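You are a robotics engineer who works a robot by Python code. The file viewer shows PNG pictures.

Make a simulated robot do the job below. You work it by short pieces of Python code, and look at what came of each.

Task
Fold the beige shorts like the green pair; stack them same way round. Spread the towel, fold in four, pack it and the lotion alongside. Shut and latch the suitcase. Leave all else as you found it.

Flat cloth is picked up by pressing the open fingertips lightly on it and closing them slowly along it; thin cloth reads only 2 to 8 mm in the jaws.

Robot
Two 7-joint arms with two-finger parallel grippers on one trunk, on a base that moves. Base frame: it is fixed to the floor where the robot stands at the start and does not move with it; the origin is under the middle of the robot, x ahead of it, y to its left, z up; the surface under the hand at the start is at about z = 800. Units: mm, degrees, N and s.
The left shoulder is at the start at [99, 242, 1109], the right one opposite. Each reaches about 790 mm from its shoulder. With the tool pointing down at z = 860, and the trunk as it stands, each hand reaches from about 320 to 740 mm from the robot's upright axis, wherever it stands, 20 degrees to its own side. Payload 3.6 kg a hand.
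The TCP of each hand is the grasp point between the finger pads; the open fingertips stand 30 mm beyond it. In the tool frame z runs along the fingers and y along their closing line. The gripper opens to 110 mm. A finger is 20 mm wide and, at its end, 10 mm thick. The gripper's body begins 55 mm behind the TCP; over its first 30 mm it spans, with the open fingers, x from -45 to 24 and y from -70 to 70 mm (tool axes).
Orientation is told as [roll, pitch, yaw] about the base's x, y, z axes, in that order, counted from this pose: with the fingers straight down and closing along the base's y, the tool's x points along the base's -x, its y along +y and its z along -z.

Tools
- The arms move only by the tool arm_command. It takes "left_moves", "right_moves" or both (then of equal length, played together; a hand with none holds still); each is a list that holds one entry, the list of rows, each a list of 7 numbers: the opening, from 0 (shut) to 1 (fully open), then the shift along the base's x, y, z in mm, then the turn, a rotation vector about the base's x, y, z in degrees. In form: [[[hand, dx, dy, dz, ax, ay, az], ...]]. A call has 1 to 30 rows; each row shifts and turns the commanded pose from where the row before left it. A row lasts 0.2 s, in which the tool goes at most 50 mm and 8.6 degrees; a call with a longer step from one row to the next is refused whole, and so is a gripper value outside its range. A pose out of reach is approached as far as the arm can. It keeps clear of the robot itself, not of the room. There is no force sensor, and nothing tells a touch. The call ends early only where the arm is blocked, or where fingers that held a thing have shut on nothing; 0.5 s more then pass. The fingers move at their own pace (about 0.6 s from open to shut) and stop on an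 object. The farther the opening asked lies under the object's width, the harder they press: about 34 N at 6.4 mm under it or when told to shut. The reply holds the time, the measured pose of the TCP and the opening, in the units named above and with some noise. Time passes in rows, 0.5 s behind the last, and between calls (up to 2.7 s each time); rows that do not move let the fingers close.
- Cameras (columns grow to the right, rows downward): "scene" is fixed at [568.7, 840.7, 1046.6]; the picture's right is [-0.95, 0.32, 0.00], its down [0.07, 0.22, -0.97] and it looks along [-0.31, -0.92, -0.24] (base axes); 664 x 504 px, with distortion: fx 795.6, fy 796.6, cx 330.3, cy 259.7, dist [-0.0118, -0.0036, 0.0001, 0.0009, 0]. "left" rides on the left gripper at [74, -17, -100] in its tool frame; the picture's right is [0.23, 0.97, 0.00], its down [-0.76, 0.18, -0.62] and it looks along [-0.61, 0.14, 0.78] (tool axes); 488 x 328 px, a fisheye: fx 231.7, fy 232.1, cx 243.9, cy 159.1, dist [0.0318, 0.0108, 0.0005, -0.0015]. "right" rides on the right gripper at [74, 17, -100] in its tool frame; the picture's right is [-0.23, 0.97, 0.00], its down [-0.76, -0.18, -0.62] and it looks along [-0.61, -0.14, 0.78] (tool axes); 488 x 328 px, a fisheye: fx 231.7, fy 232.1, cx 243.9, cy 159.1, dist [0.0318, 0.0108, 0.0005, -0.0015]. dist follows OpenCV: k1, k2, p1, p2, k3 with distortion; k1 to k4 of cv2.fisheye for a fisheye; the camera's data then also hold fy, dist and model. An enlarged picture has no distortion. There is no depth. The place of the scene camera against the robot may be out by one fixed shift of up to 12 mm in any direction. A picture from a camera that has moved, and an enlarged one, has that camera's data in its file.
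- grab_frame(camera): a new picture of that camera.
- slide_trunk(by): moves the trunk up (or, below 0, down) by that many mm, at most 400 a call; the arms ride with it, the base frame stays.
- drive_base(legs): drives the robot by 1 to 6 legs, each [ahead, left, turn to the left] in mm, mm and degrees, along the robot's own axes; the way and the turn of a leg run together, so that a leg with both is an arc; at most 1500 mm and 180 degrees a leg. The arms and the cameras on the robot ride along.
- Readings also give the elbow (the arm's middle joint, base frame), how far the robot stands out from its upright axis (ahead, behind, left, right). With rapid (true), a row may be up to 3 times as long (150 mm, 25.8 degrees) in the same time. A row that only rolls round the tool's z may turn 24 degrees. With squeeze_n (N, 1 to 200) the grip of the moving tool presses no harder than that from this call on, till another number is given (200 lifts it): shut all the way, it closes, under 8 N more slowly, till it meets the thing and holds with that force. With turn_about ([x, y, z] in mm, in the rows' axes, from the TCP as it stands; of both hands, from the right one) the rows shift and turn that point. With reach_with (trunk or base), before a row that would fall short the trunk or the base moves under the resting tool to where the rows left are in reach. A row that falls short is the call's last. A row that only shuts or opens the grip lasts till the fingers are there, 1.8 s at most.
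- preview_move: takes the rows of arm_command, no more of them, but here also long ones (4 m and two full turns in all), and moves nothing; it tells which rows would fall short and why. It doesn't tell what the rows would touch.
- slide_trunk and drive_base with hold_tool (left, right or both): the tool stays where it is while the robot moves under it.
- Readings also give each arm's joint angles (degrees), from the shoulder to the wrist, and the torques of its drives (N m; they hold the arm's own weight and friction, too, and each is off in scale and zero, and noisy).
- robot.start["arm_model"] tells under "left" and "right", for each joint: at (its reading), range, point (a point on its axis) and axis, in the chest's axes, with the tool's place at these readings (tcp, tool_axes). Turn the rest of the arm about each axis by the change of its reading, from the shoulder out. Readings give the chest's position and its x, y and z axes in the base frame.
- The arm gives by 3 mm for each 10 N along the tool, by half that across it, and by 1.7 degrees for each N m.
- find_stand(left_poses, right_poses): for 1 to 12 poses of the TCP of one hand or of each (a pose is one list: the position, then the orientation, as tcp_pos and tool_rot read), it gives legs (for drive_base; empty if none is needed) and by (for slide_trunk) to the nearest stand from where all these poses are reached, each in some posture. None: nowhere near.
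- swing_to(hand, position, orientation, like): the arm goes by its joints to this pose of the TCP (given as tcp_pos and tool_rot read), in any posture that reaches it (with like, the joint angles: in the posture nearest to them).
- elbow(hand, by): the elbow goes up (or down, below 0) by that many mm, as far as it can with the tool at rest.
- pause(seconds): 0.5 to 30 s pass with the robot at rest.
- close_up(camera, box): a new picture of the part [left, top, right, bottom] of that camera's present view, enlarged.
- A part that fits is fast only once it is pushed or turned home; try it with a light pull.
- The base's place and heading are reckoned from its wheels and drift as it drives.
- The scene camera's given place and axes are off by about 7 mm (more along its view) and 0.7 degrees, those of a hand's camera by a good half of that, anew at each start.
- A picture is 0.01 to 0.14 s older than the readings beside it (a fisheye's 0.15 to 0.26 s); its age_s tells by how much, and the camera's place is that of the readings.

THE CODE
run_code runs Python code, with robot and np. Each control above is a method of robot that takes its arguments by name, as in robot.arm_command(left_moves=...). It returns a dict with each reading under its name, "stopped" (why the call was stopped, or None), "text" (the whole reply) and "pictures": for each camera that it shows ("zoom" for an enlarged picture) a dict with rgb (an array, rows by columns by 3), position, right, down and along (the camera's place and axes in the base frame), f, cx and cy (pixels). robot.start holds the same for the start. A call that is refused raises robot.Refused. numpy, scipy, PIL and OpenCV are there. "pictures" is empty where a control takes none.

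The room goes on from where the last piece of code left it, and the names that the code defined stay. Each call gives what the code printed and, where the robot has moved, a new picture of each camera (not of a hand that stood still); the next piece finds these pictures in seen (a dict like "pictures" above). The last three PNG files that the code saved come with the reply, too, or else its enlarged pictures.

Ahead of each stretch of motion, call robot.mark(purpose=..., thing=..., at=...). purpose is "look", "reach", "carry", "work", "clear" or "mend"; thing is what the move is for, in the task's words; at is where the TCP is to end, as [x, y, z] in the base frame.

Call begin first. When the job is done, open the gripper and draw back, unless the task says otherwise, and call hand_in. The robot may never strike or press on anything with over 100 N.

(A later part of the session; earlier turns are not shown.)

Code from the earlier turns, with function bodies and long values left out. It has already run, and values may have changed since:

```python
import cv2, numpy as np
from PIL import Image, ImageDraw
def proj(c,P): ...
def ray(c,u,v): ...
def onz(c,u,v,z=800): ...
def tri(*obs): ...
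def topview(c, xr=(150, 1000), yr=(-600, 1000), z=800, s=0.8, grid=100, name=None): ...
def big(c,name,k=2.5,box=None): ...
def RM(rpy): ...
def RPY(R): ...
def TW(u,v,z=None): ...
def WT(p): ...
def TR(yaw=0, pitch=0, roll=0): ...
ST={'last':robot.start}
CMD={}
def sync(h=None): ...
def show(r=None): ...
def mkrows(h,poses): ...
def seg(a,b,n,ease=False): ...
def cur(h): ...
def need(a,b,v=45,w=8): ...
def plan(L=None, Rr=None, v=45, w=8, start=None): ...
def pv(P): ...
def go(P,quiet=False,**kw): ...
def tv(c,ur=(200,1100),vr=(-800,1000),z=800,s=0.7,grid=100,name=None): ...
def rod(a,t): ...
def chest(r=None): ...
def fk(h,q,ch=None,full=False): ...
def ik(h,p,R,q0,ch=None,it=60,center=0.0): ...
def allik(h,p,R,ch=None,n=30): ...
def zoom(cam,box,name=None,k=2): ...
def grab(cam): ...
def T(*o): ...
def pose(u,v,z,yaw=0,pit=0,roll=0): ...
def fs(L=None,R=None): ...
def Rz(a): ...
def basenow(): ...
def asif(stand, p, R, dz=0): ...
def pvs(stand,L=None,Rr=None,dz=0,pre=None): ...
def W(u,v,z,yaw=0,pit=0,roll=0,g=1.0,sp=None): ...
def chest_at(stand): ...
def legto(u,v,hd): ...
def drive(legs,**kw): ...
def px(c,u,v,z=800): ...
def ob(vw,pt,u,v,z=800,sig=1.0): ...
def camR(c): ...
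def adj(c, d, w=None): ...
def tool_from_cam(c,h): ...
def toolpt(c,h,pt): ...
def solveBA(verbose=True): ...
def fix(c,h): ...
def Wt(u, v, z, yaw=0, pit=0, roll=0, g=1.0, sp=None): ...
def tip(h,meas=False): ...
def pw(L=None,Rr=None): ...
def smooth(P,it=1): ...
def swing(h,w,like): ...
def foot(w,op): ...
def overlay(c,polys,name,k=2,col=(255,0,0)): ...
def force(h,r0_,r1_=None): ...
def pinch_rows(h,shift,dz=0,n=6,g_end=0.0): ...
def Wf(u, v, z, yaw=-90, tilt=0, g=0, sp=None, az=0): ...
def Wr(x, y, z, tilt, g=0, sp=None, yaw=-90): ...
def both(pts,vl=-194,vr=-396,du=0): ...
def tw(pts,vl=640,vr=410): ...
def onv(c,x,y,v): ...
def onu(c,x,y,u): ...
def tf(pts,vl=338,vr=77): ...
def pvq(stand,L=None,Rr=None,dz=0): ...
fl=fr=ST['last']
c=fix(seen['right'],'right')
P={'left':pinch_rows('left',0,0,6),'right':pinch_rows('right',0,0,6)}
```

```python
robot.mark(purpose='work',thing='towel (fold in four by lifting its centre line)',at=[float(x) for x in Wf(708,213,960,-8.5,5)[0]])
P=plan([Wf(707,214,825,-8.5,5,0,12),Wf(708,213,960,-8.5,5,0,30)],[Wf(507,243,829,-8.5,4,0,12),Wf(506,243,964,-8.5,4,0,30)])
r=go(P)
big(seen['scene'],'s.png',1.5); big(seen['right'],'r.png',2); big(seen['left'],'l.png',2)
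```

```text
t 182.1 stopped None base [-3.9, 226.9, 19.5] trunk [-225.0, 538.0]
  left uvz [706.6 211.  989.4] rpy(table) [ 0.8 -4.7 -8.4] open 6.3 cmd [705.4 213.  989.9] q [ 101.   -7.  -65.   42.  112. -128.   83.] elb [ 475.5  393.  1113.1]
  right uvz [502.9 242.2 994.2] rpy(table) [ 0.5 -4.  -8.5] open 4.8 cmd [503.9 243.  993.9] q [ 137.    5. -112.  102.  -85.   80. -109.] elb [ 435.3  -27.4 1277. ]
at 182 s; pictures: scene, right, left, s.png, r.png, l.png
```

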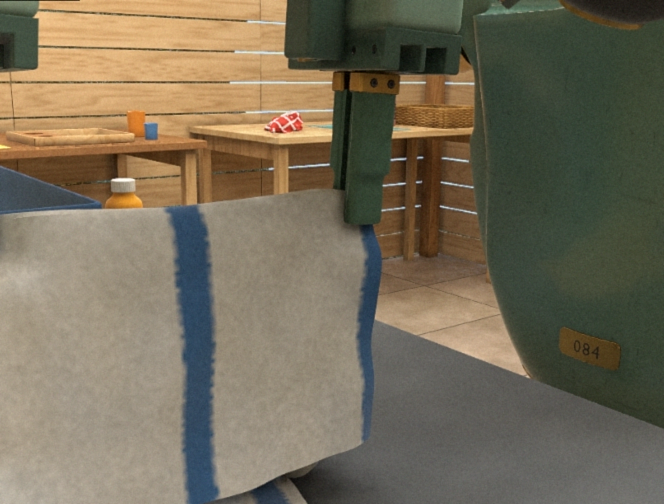

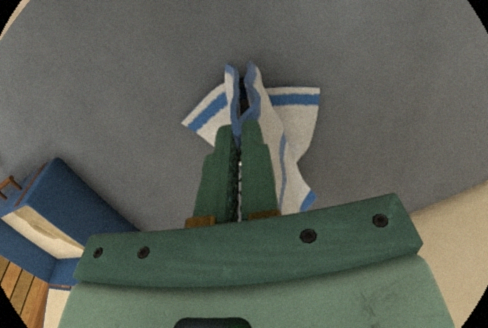

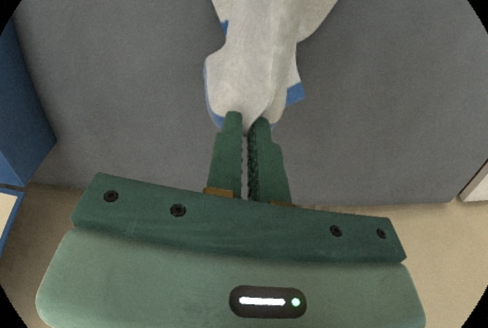

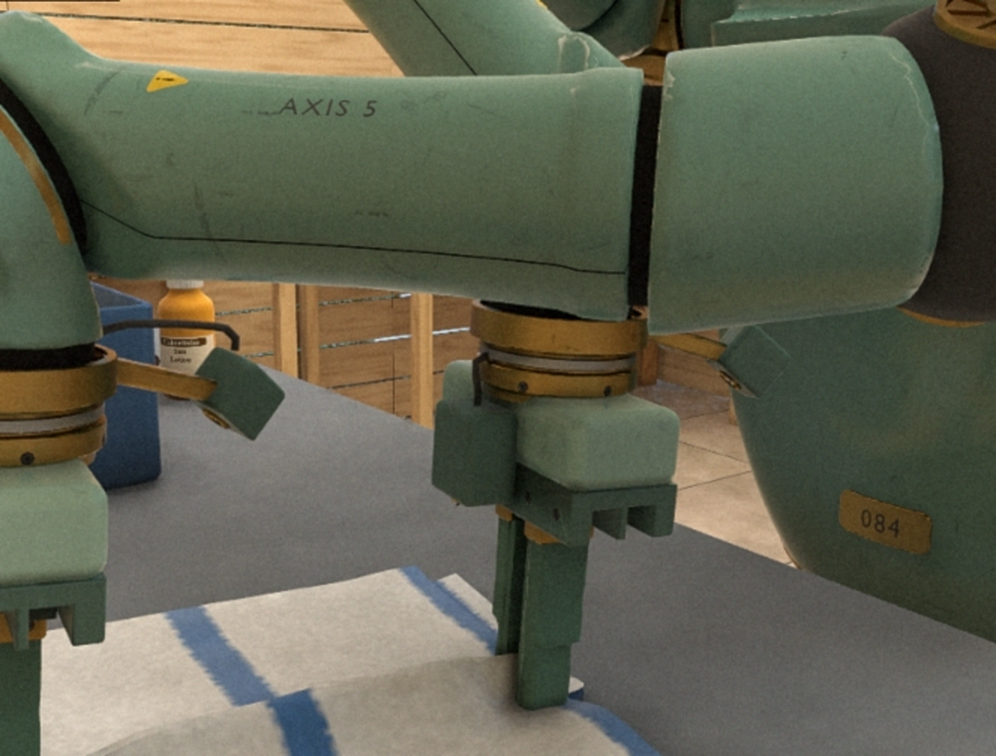

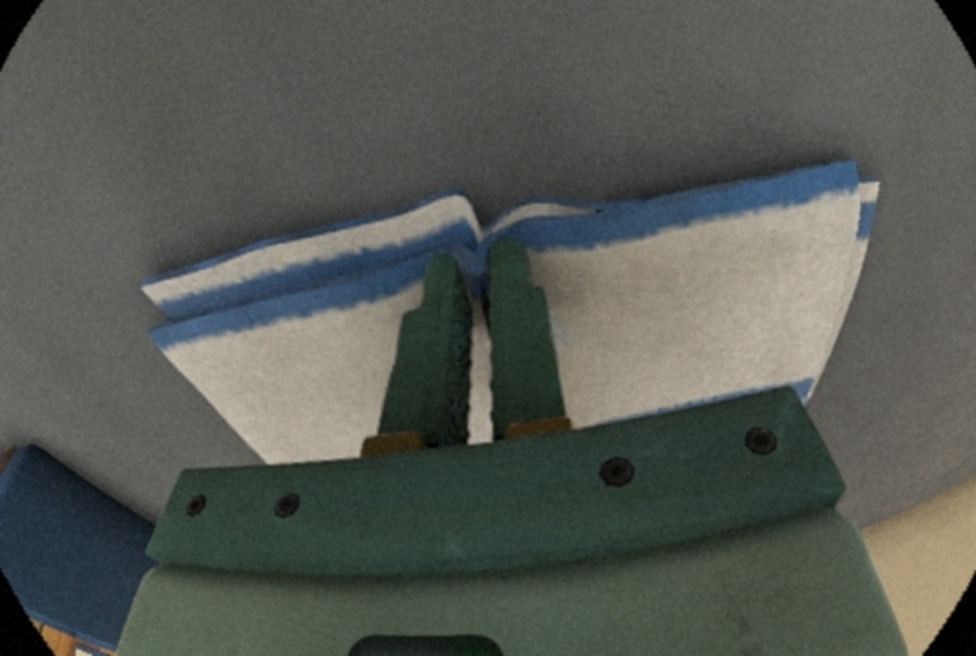

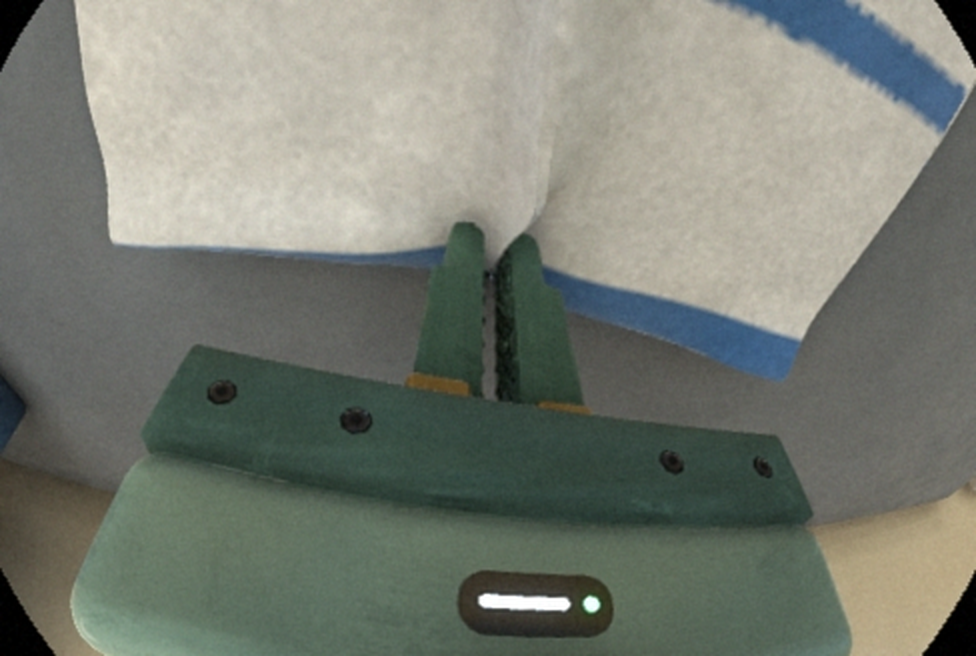

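```python
zr=zoom('right',(140,30,360,230),'r.png',2); zl=zoom('left',(130,0,380,170),'l.png',2); zs=zoom('scene',(0,160,460,504),'s.png',1.5)
```

```text
at 183 s; pictures: r.png, l.png, s.png
```

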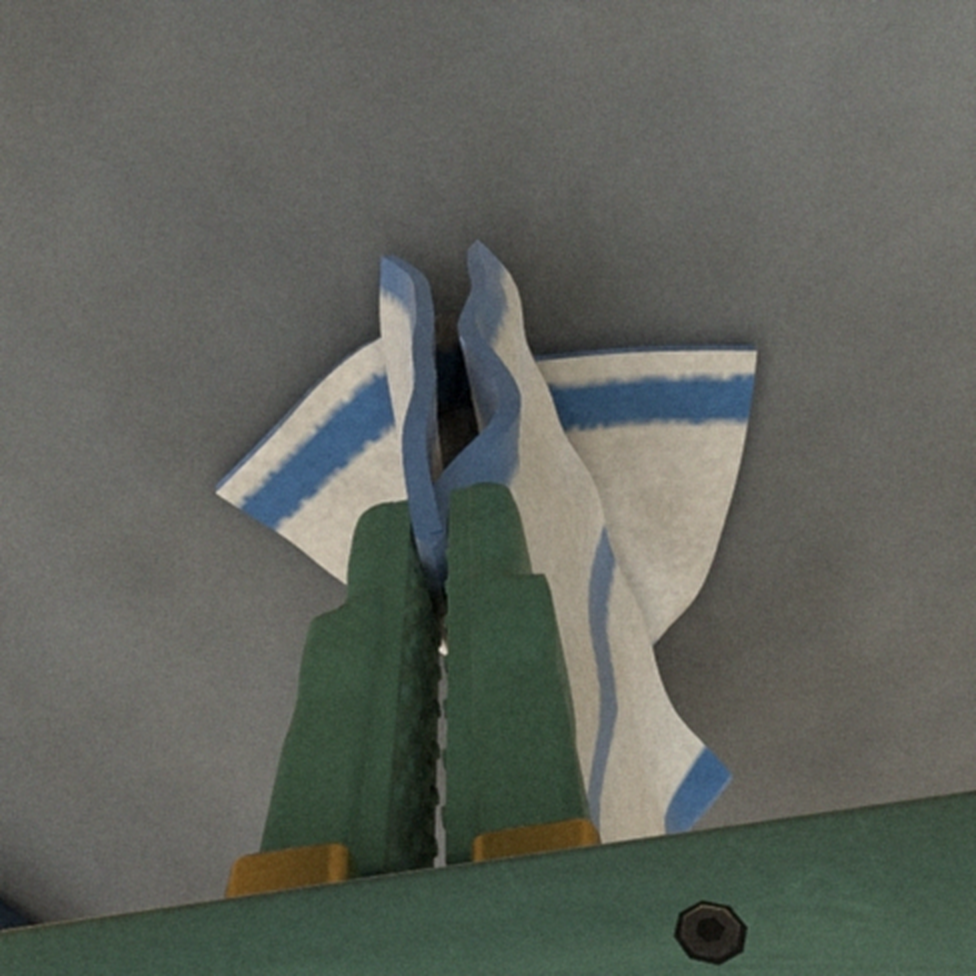

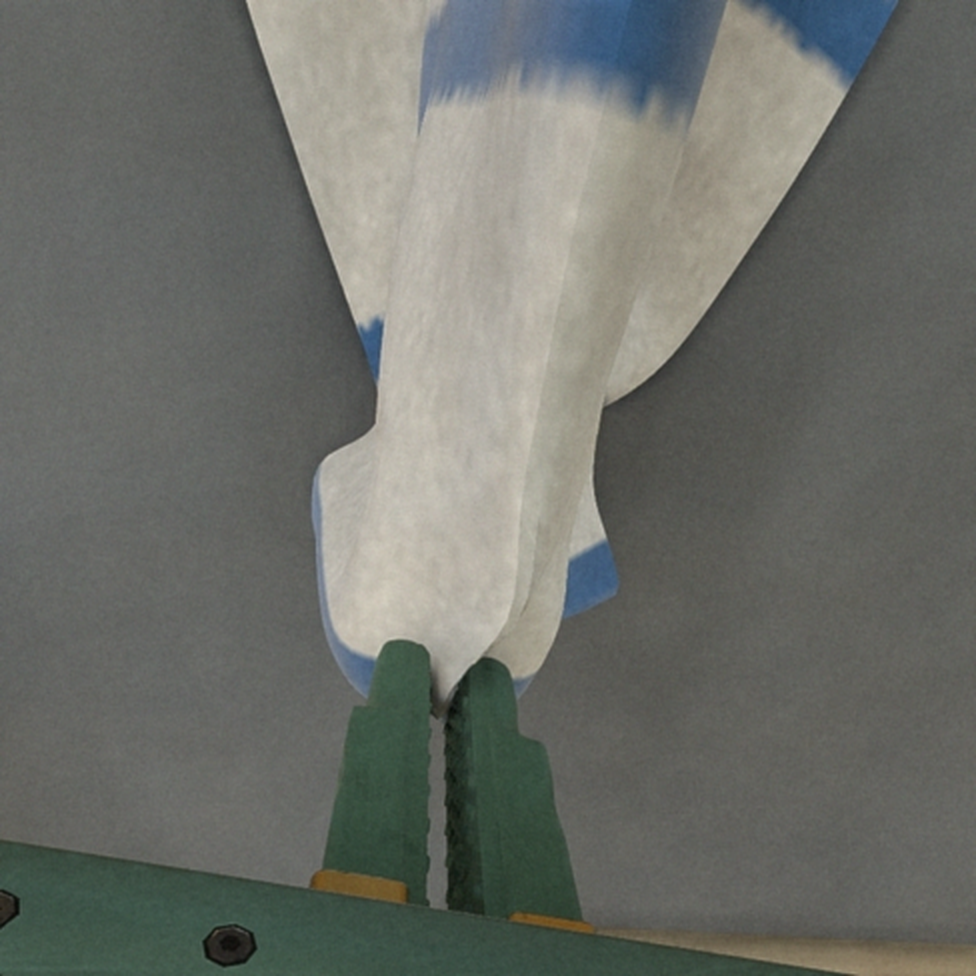

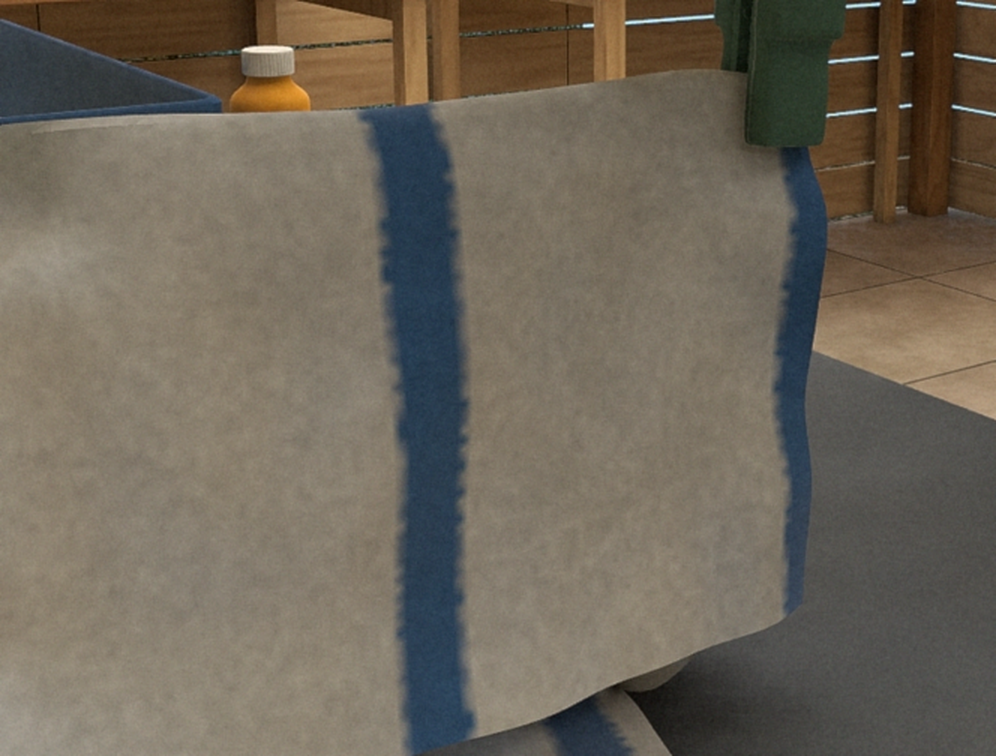

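```python
cr=fix(zr,'right'); cl=fix(zl,'left'); cs=fix(zs,'scene')
print('cam',WT(cr['position']),WT(cl['position']),WT(cs['position']))
for nm,(x,y) in dict(Lc=(756,351),Rc=(217,492),eL=(536,358),eR=(380,340),e2=(650,347),e3=(300,395),sideL=(700,595),sideL2=(655,645),sideR=(346,585)).items():
    print(nm,[WT(onz(cr,x/2,y/2,z)).round(0).tolist() for z in (805,830,860)])
print('top corners',[WT(onz(cr,x/2,y/2,z)).round(0).tolist() for (x,y) in ((385,255),(478,240)) for z in (830,)])
print('scene', [WT(onv(cs,x/1.5,y/1.5,v)).round(0).tolist() for (x,y) in ((800,608),(410,750),(690,660),(640,690),(620,688),(670,752)) for v in (245,270,300)])
z2=zoom('right',(205,70,275,140),'r.png',2); z3=zoom('scene',(220,420,400,504),'s.png',1.5)
im=np.clip((z2['rgb']/255.)**0.5*300,0,255).astype(np.uint8); Image.fromarray(im).resize((976,976),Image.LANCZOS).save('r.png')
```

```text
cam [ 423.9  272.8 1085.3] [ 619.1  203.6 1085. ] [ 799.5  593.5 1048.2]
Lc [[579.0, 329.0, 805.0], [565.0, 324.0, 830.0], [549.0, 318.0, 860.0]]
Rc [[558.0, 130.0, 805.0], [546.0, 142.0, 830.0], [532.0, 158.0, 860.0]]
eL [[553.0, 258.0, 805.0], [542.0, 259.0, 830.0], [528.0, 261.0, 860.0]]
eR [[527.0, 212.0, 805.0], [518.0, 217.0, 830.0], [507.0, 224.0, 860.0]]
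e2 [[564.0, 295.0, 805.0], [552.0, 293.0, 830.0], [537.0, 291.0, 860.0]]
e3 [[535.0, 178.0, 805.0], [525.0, 186.0, 830.0], [513.0, 196.0, 860.0]]
sideL [[679.0, 290.0, 805.0], [657.0, 289.0, 830.0], [629.0, 287.0, 860.0]]
sideL2 [[701.0, 266.0, 805.0], [676.0, 267.0, 830.0], [646.0, 267.0, 860.0]]
sideR [[617.0, 154.0, 805.0], [600.0, 165.0, 830.0], [579.0, 178.0, 860.0]]
top corners [[496.0, 229.0, 830.0], [502.0, 255.0, 830.0]]
scene [[561.0, 63.0, 824.0], [589.0, 80.0, 840.0], [623.0, 100.0, 860.0], [678.0, 22.0, 822.0], [698.0, 42.0, 838.0], [721.0, 65.0, 858.0], [598.0, 50.0, 820.0], [623.0, 68.0, 836.0], [654.0, 89.0, 856.0], [614.0, 45.0, 816.0], [638.0, 63.0, 833.0], [667.0, 84.0, 853.0], [620.0, 43.0, 819.0], [644.0, 61.0, 835.0], [672.0, 83.0, 855.0], [604.0, 48.0, 794.0], [629.0, 66.0, 812.0], [659.0, 87.0, 834.0]]
at 183 s; pictures: s.png, r.png
```

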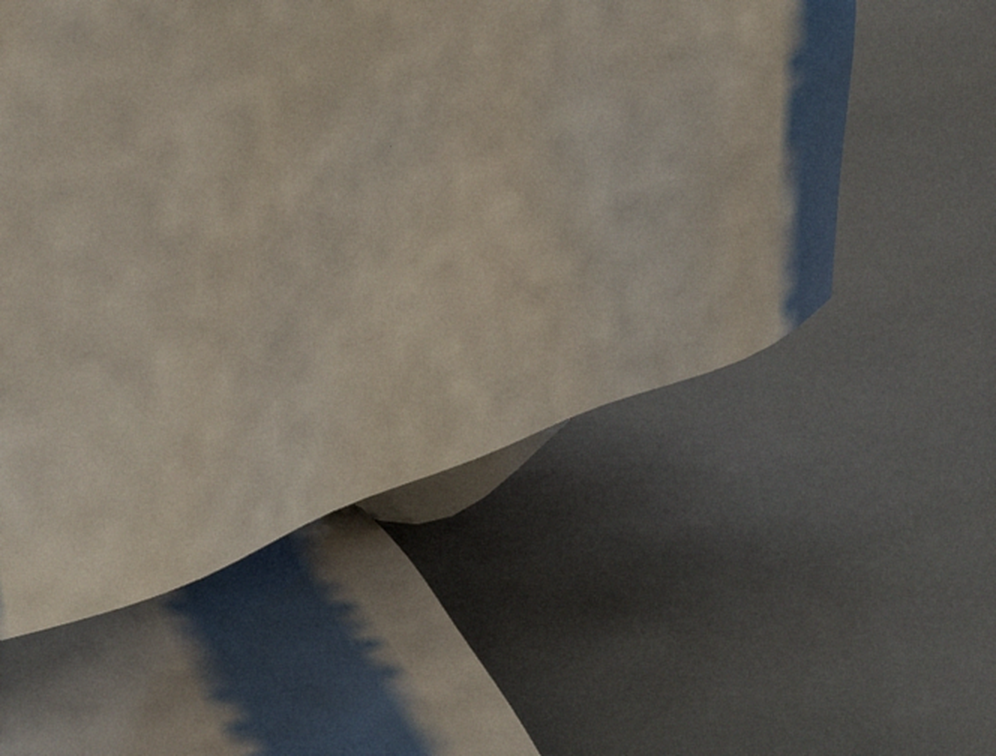

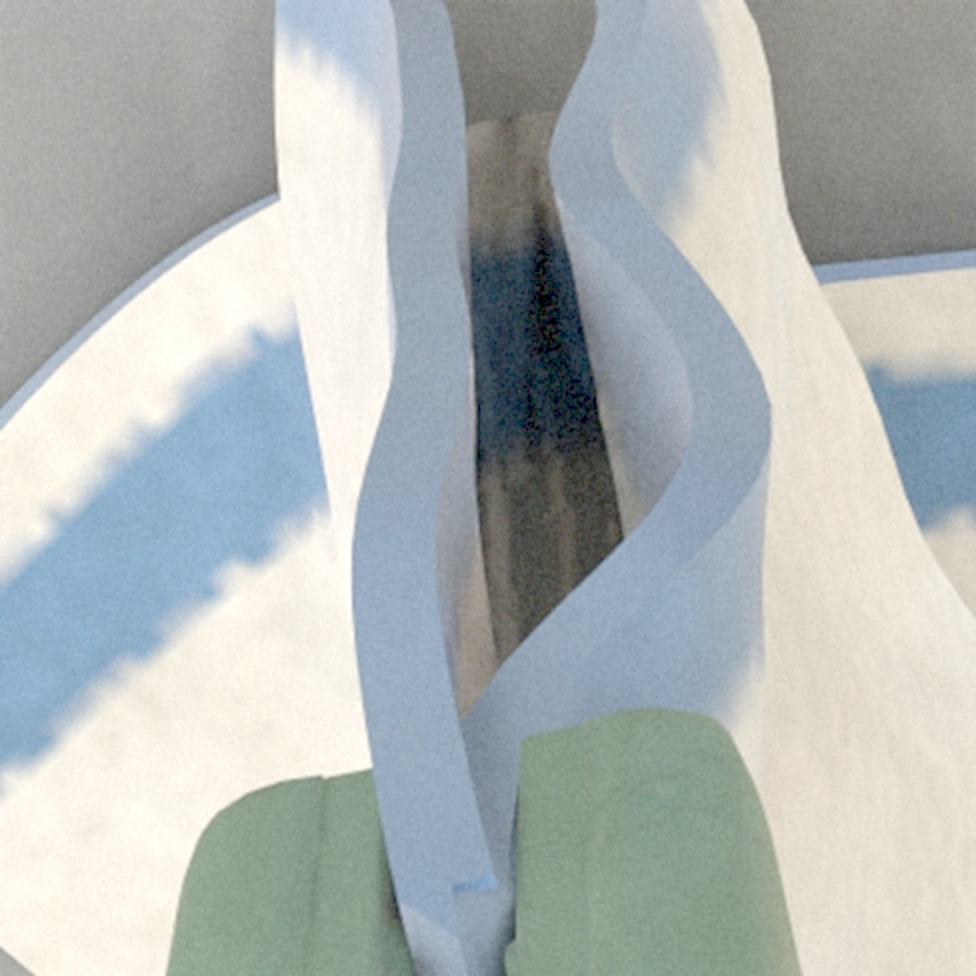

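```python
def arc(a,dr=0,g=0,sp=None,dep=0,tl=None):
    # right tip on a circle round the left pinch, a degrees below the level; dep: deeper along the fingers
    c=np.array([708,213,964.]); d=np.array([-202,30,0.]); Rr_=np.linalg.norm(d)+dr; d/=np.linalg.norm(d)
    a_=np.radians(a); p=c+Rr_*(np.cos(a_)*d+np.array([0,0,-np.sin(a_)]))+dep*(-np.sin(a_)*d+np.array([0,0,-np.cos(a_)]))
    return Wf(p[0],p[1],p[2],-8.5,4+a*0.85 if tl is None else tl,g,sp,az=-8.5)
robot.mark(purpose='mend',thing='towel (lower layer slipped from the pinch)',at=[float(x) for x in arc(25)[0]])
P=plan(None,[arc(6,sp=20),arc(15,sp=15),arc(25,sp=12)]); pv(P)
r=go(P); print(tip('right',True))
zr=zoom('right',(140,30,360,230),'r.png',2); zl=zoom('left',(110,0,400,170),'l.png',2); zs=zoom('scene',(100,280,460,504),'s.png',1.5)
```

```text
8 rows: every row is in reach
t 185.4 stopped None base [-3.9, 226.9, 19.5] trunk [-225.0, 538.0]
  left uvz [706.  210.5 989.3] rpy(table) [ 0.8 -4.7 -8.4] open 6.3 cmd [705.4 213.  989.9] q [ 101.   -7.  -65.   42.  112. -128.   83.] elb [ 476.   393.7 1111.9]
  right uvz [510.7 240.9 904.4] rpy(table) [  0.1 -25.2  -8.7] open 4.5 cmd [512.3 242.1 904.8] q [ 137.   -6. -124.  113. -112.   68.  -74.] elb [ 434.8   34.2 1266. ]
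[523.4 239.1 877.3]
at 185 s; pictures: scene, right, r.png, l.png, s.png
```

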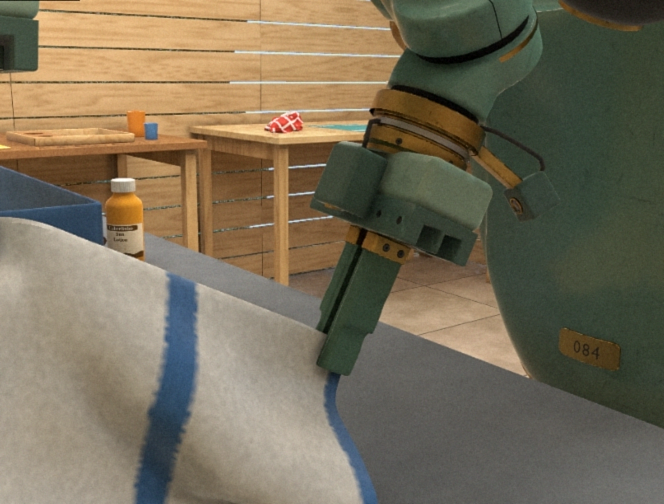

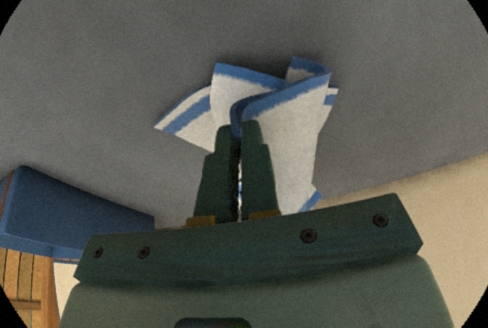

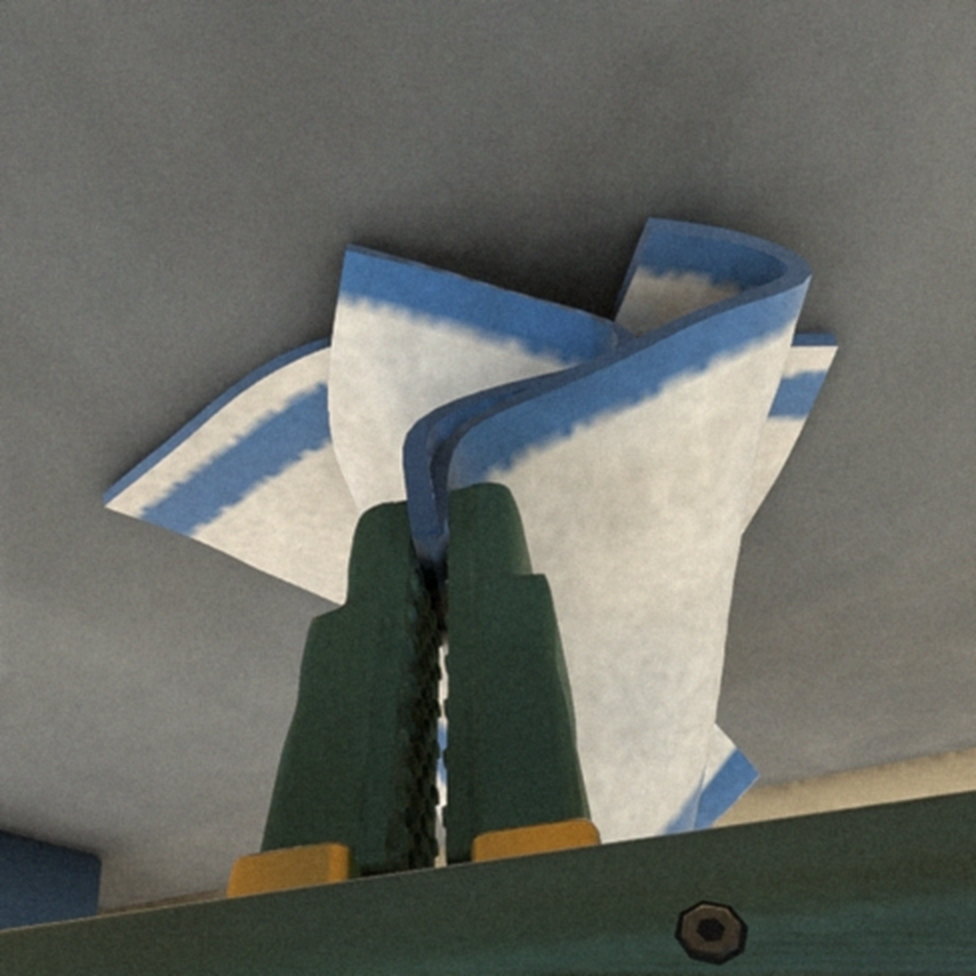

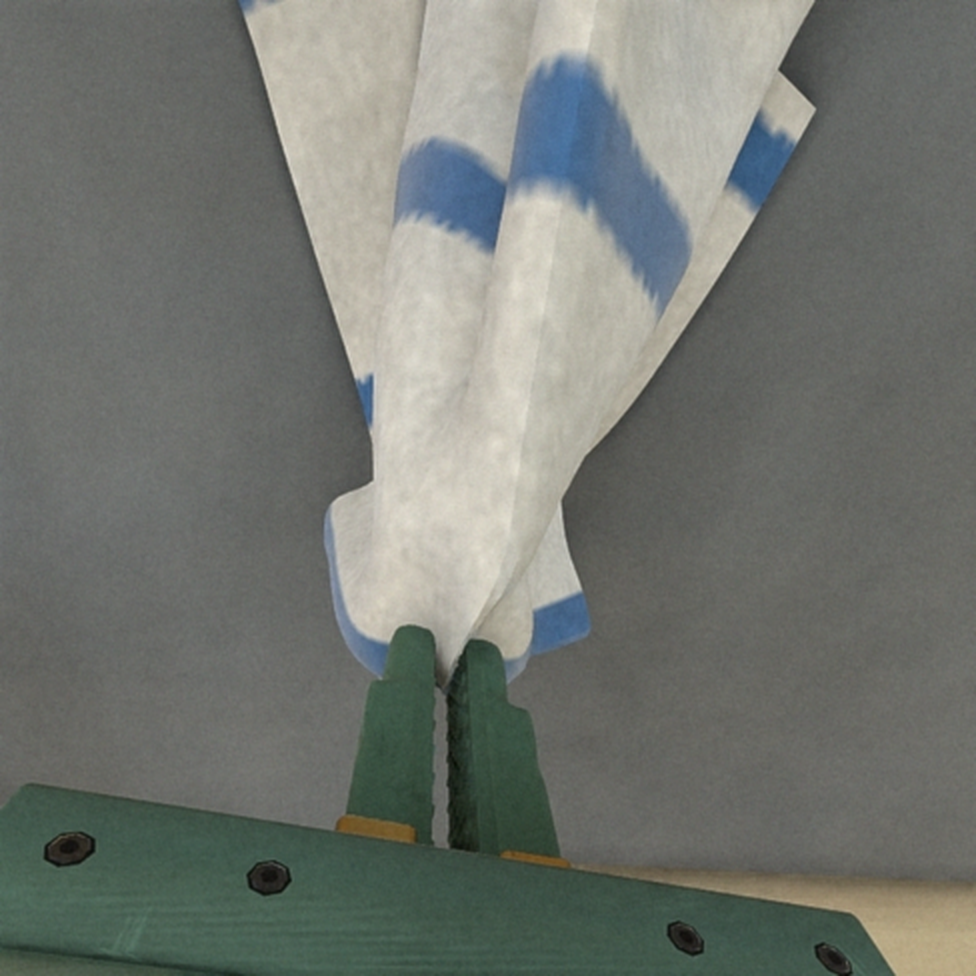

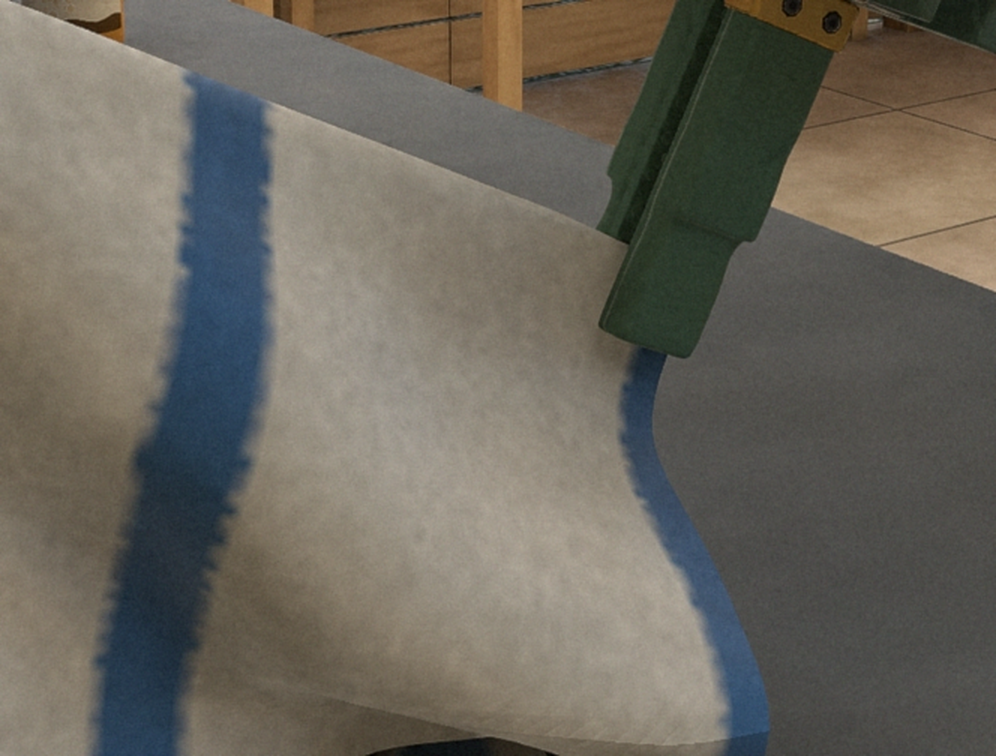

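```python
c=fix(zr,'right')
print([WT(onz(c,x/2,y/2,806)).round(0).tolist() for x,y in ((837,346),(105,503),(790,345),(200,420),(340,604),(745,530))])
for tl in (0,25,45):
  print(tl)
  pw([Wf(690,300,960,-30,5,.4),Wf(620,380,930,-70,0,.4),Wf(600,310,805,-105,0,.4),Wf(560,350,1000,-95,tl/2,0),Wf(500,375,1290,-90,tl,0),Wf(470,375,1240,-90,tl,0),Wf(710,375,1030,-90,tl,0),Wf(480,375,830,-90,20,0)],
     [Wf(540,235,960,-10,15,0),Wf(700,200,930,-30,10,0),Wf(585,150,809,-70,0,.4),Wf(560,110,1000,-85,tl/2,0),Wf(500,90,1290,-90,tl,0),Wf(470,90,1240,-90,tl,0),Wf(710,90,1030,-90,tl,0),Wf(480,90,830,-90,20,0)])
```

```text
[[593.0, 325.0, 806.0], [562.0, 127.0, 806.0], [587.0, 314.0, 806.0], [545.0, 170.0, 806.0], [647.0, 157.0, 806.0], [671.0, 297.0, 806.0]]
0
left hand would fall short: row 5, 6, 7 (row 5: joint 5 at its end (1 is at the shoulder); short by 186.0 mm and 3.0 degrees; another posture of the arm reaches the last pose; with reach_with the robot looks for a place from which the rows are in reach)
25
left hand would fall short: row 5, 6 (row 5: joint 5 at its end (1 is at the shoulder); short by 33.0 mm and 1.0 degrees; another posture of the arm reaches the last pose; with reach_with the robot looks for a place from which the rows are in reach)
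45
every row is in reach
at 185 s; pictures: scene
```

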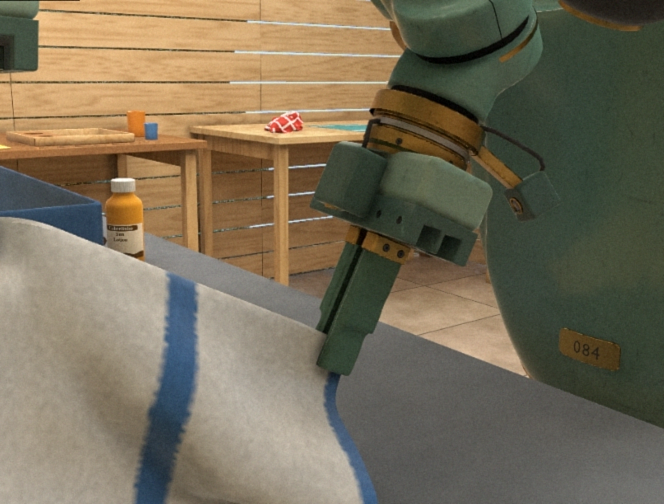

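```python
robot.mark(purpose='mend',thing='towel (free the lower corners)',at=[float(x) for x in Wf(740,195,865,-25,20)[0]])
P=plan([Wf(716,212,915,-8.5,5,0,25),Wf(716,212,917,-8.5,5,.4)],[Wf(520,241,900,-8.5,20,0),Wf(520,241,905,-8.5,20,0)])
Ls=[Wf(712,235,950,-14,5,.4),Wf(680,320,960,-35,3,.4),Wf(640,385,940,-65,0,.4),Wf(615,390,915,-95,0,.4)]
Rs=[Wf(521,240,915,-8.5,20,0),Wf(545,232,945,-12,18,0),Wf(660,210,935,-20,18,0),Wf(740,195,865,-25,20,0)]
P2=plan(Ls,Rs,start={k:P[k][-1] for k in P})
P={k:P[k]+[P[k][-1]]*1+P2[k] for k in P}; print(len(P['left'])); pv(P)
r=go(P)
```

```text
16
16 rows: every row is in reach
t 189.1 stopped None base [-3.9, 226.9, 19.5] trunk [-225.0, 538.0]
  left uvz [615.7 389.1 945.2] rpy(table) [  0.1  -0.1 -95.1] open 44.4 cmd [615. 390. 945.] q [  87.   32.  -63.   94.  132. -140.   16.] elb [ 439.5  601.5 1046.9]
  right uvz [728.5 193.7 892.9] rpy(table) [  8.4 -18.3 -26.3] open 4.5 cmd [729.7 195.  893.2] q [ 118.    0. -126.   64.  -96.   65. -111.] elb [ 477.6   -4.  1172. ]
at 189 s; pictures: scene, right, left
```

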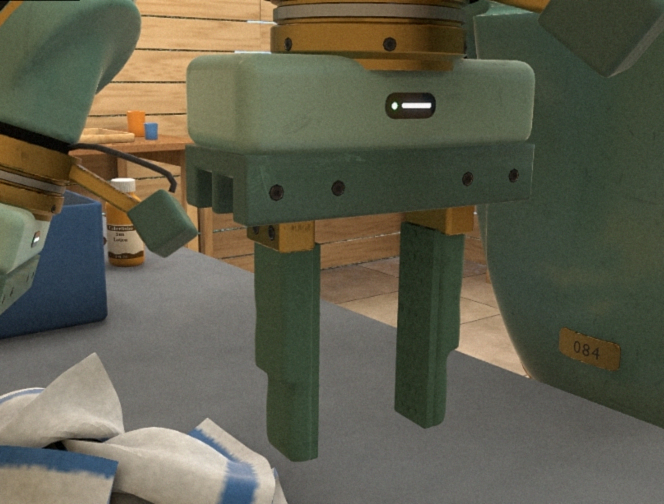

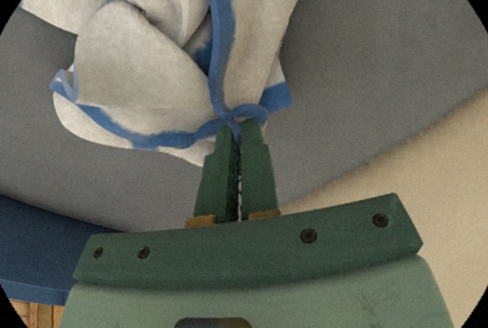

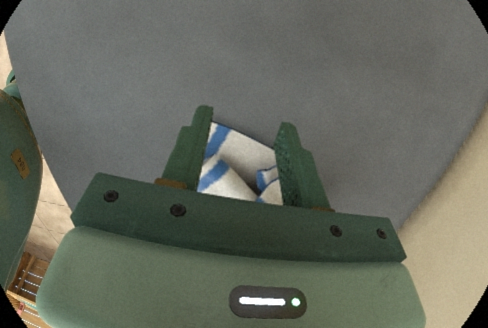

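```python
robot.mark(purpose='mend',thing='towel (take two corners)',at=[float(x) for x in Wf(580,150,870,-70,0)[0]])
P=plan([Wf(615,390,915,-95,0,.4)],[Wf(740,195,867,-25,20,.4)])
Ls=[Wf(613,375,910,-97,0,.4),Wf(610,345,900,-101,0,.4),Wf(608,322,880,-105,0,.4)]
Rs=[Wf(728,185,905,-32,16,.4),Wf(650,150,915,-52,8,.4),Wf(578,135,885,-70,0,.4)]
P2=plan(Ls,Rs,start={k:P[k][-1] for k in P})
P={k:P[k]+[P[k][-1]]*1+P2[k] for k in P}; print(len(P['left'])); pv(P)
r=go(P); fl=fr=ST['last']
zr=zoom('right',(100,0,400,230),'r.png',2); zl=zoom('left',(110,20,390,230),'l.png',2)
```

```text
10
10 rows: every row is in reach
t 191.8 stopped None base [-3.9, 226.9, 19.5] trunk [-225.0, 538.0]
  left uvz [608.4 319.7 910. ] rpy(table) [   0.2    0.1 -105. ] open 44.4 cmd [608. 322. 910.] q [  82.   22.  -62.   92.  124. -140.   11.] elb [ 453.2  549.2 1014.9]
  right uvz [576.2 133.6 915.3] rpy(table) [  0.1  -0.3 -70.3] open 43.5 cmd [578. 135. 915.] q [ 129.   18. -125.   99.  -87.   74.  -62.] elb [ 452.   -97.8 1228. ]
at 192 s; pictures: scene, right, left, r.png, l.png
```

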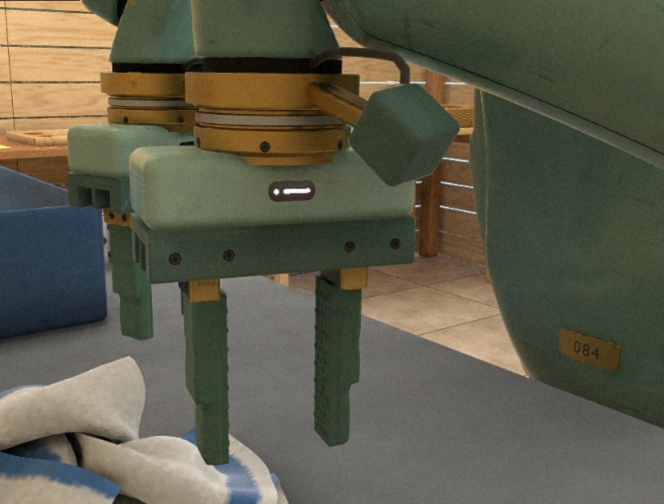

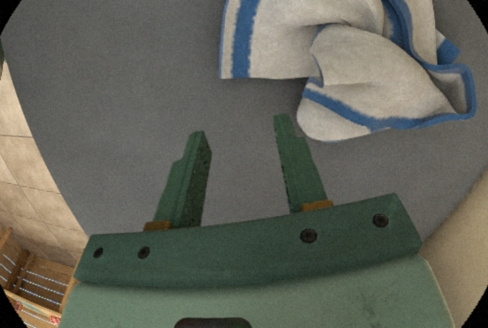

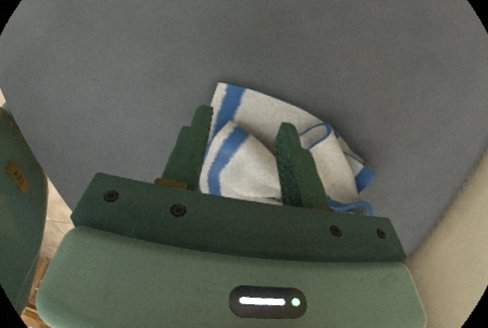

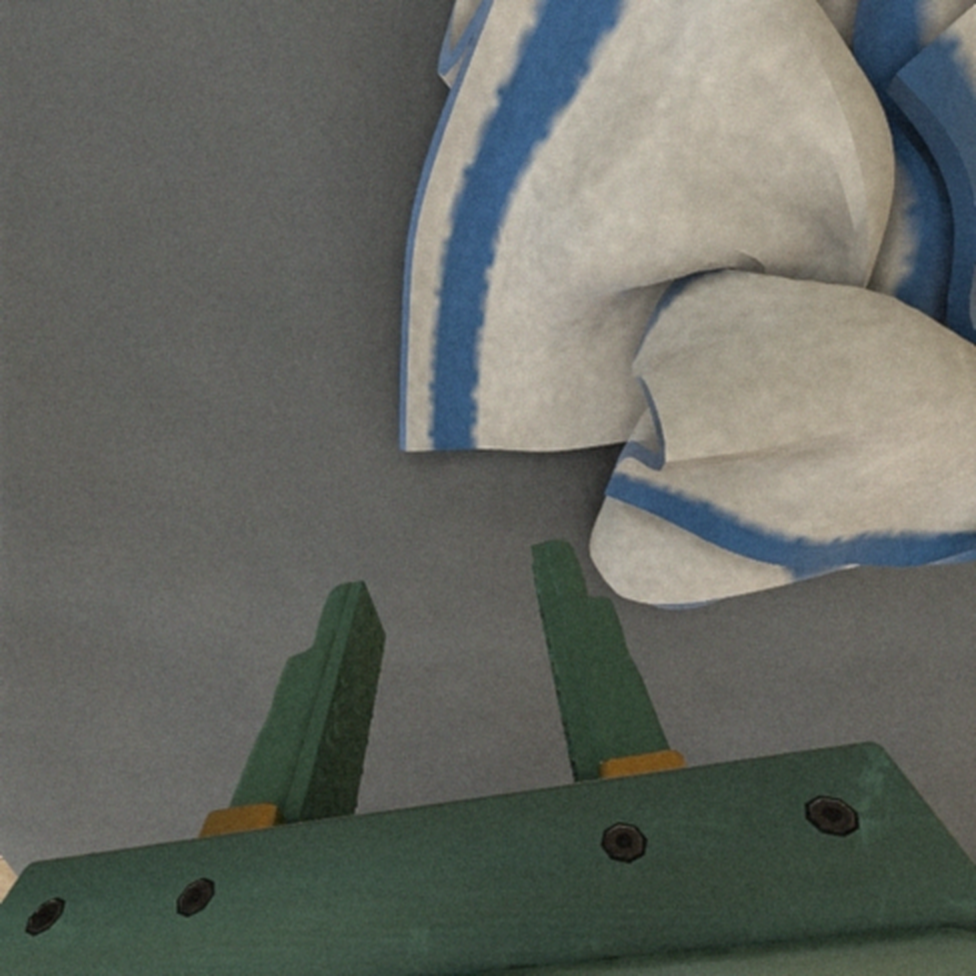

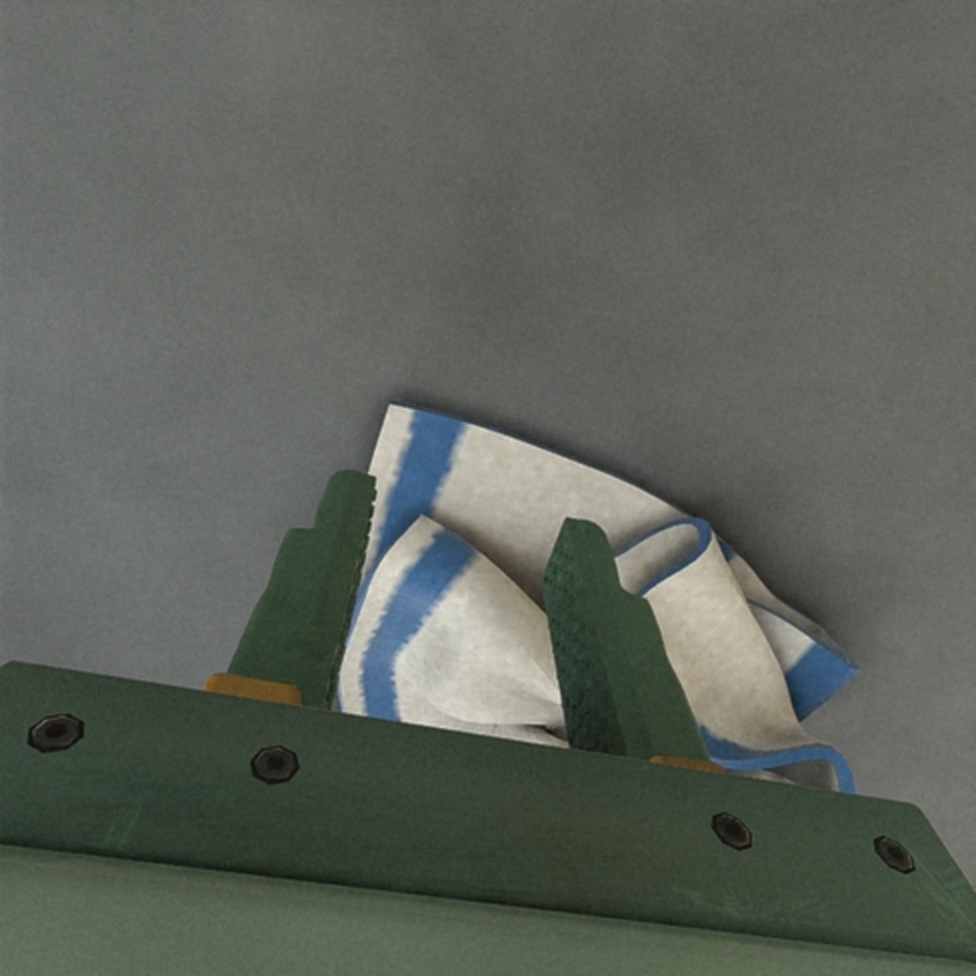

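```python
cr=fix(zr,'right'); cl=fix(zl,'left')
A=[WT(onz(cl,x/2,y/2,804)) for x,y in ((390,404),(560,457),(370,470),(421,516))]; print([a.round(0).tolist() for a in A])
B=[WT(onz(cr,x/2,y/2,808)) for x,y in ((404,451),(560,451),(407,300),(625,443))]; print([a.round(0).tolist() for a in B])
def cornerpinch(c0,c1,side,inl=27,inw=15):
    d=(c1-c0)[:2]; d/=np.linalg.norm(d); n=np.array([-d[1],d[0]])*side
    p=c0[:2]+d*inl+n*inw; return p,np.degrees(np.arctan2(d[1],d[0]))-90
pl_,yl=cornerpinch(A[0],A[1],-1); pr_,yr=cornerpinch(B[0],B[1],1); print(pl_,yl,pr_,yr)
overlay(cl,foot(Wf(*pl_,803,yl),44),'l.png'); overlay(cr,foot(Wf(*pr_,807,yr),44),'r.png')
```

```text
[[585.0, 324.0, 804.0], [643.0, 303.0, 804.0], [575.0, 300.0, 804.0], [592.0, 281.0, 804.0]]
[[557.0, 143.0, 808.0], [613.0, 150.0, 808.0], [555.0, 191.0, 808.0], [636.0, 155.0, 808.0]]
[605.2 300.6] -109.5795374392633 [581.7 161.4] -83.45963536722161
at 192 s; pictures: l.png, r.png
```

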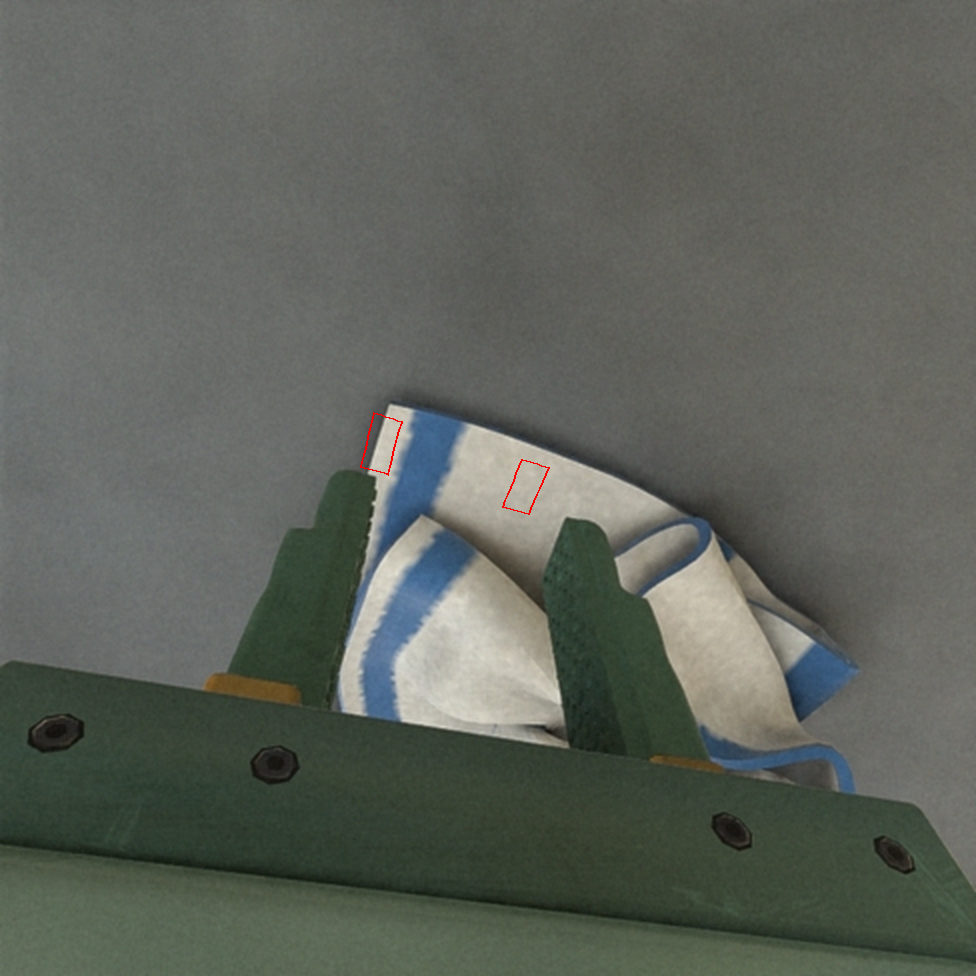

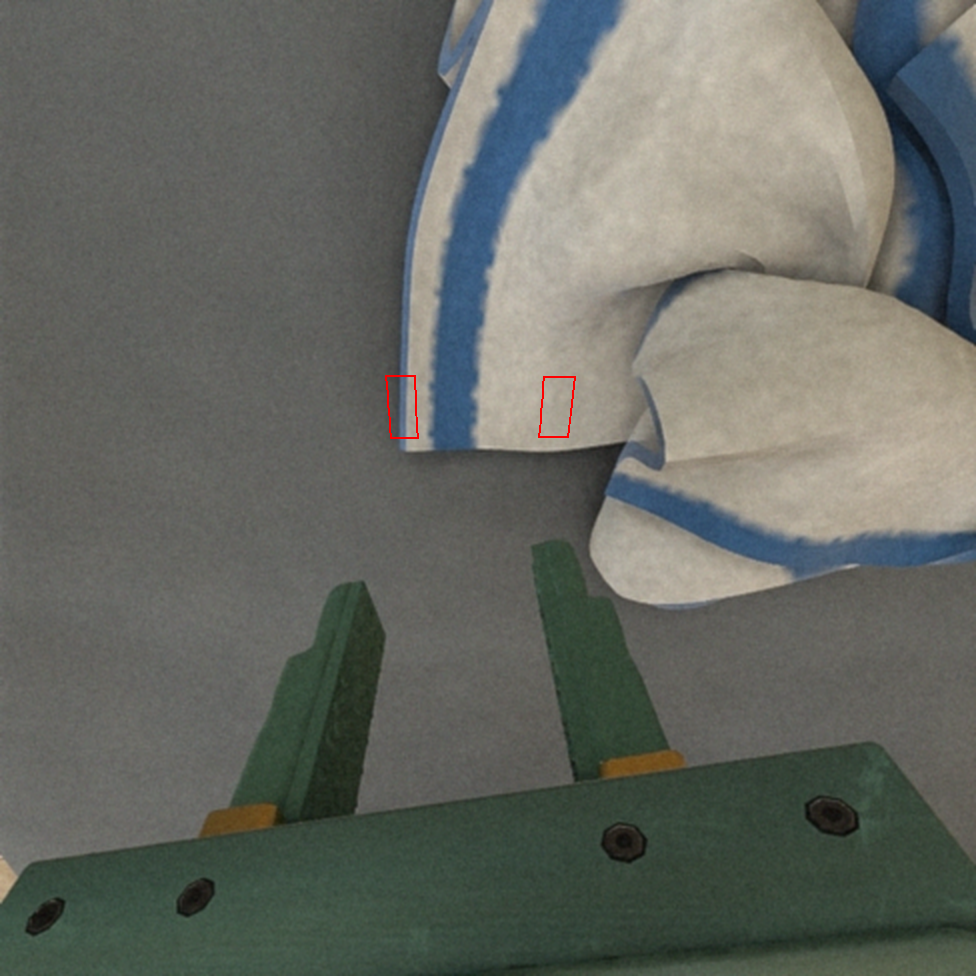

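```python
pl_,yl=cornerpinch(A[0],A[1],-1,28,11); pr_,yr=cornerpinch(B[0],B[1],1,28,12)
wl=lambda z,sp=None: Wf(pl_[0],pl_[1]+1.5,z,yl,8,.4,sp,az=yl)
wr=lambda z,sp=None: Wf(pr_[0]+1,pr_[1]+1,z,yr,8,.4,sp,az=yr+180)
robot.mark(purpose='mend',thing='towel (take two corners)',at=[float(x) for x in wl(800.5)[0]])
P=plan([wl(835),wl(814,22),wl(800.5,7)],[wr(839),wr(818,22),wr(804.5,7)]); pv(P)
r=go(P)
print(force('left',fl),tip('left',True)); print(force('right',fr),tip('right',True))
```

```text
5 rows: every row is in reach
t 193.0 stopped None base [-3.9, 226.9, 19.5] trunk [-225.0, 538.0]
  left uvz [609.6 307.  833.6] rpy(table) [   0.1   -7.9 -109.8] open 44.4 cmd [608.9 309.5 830.2] q [  66.   18.  -51.   87.  108. -134.   -8.] elb [423.2 531.  941. ]
  right uvz [582.7 154.3 837.9] rpy(table) [  0.2   7.7 -83.5] open 43.5 cmd [584.5 155.4 834.2] q [ 117.   18. -124.   95.  -90.   62.  -46.] elb [ 471.5  -97.  1166.2]
(array([ 6.1, -0.3,  3.4]), [-2.88, -0.21, -3.21, 0.47, 0.24, 0.03, -0.01]) [608.3 303.1 803.9]
(array([2.7, 0.3, 6.4]), [-3.22, -0.57, -2.31, 2.11, -0.22, -0.17, 0.04]) [582.4 158.3 808.2]
at 193 s; pictures: scene, right, left
```

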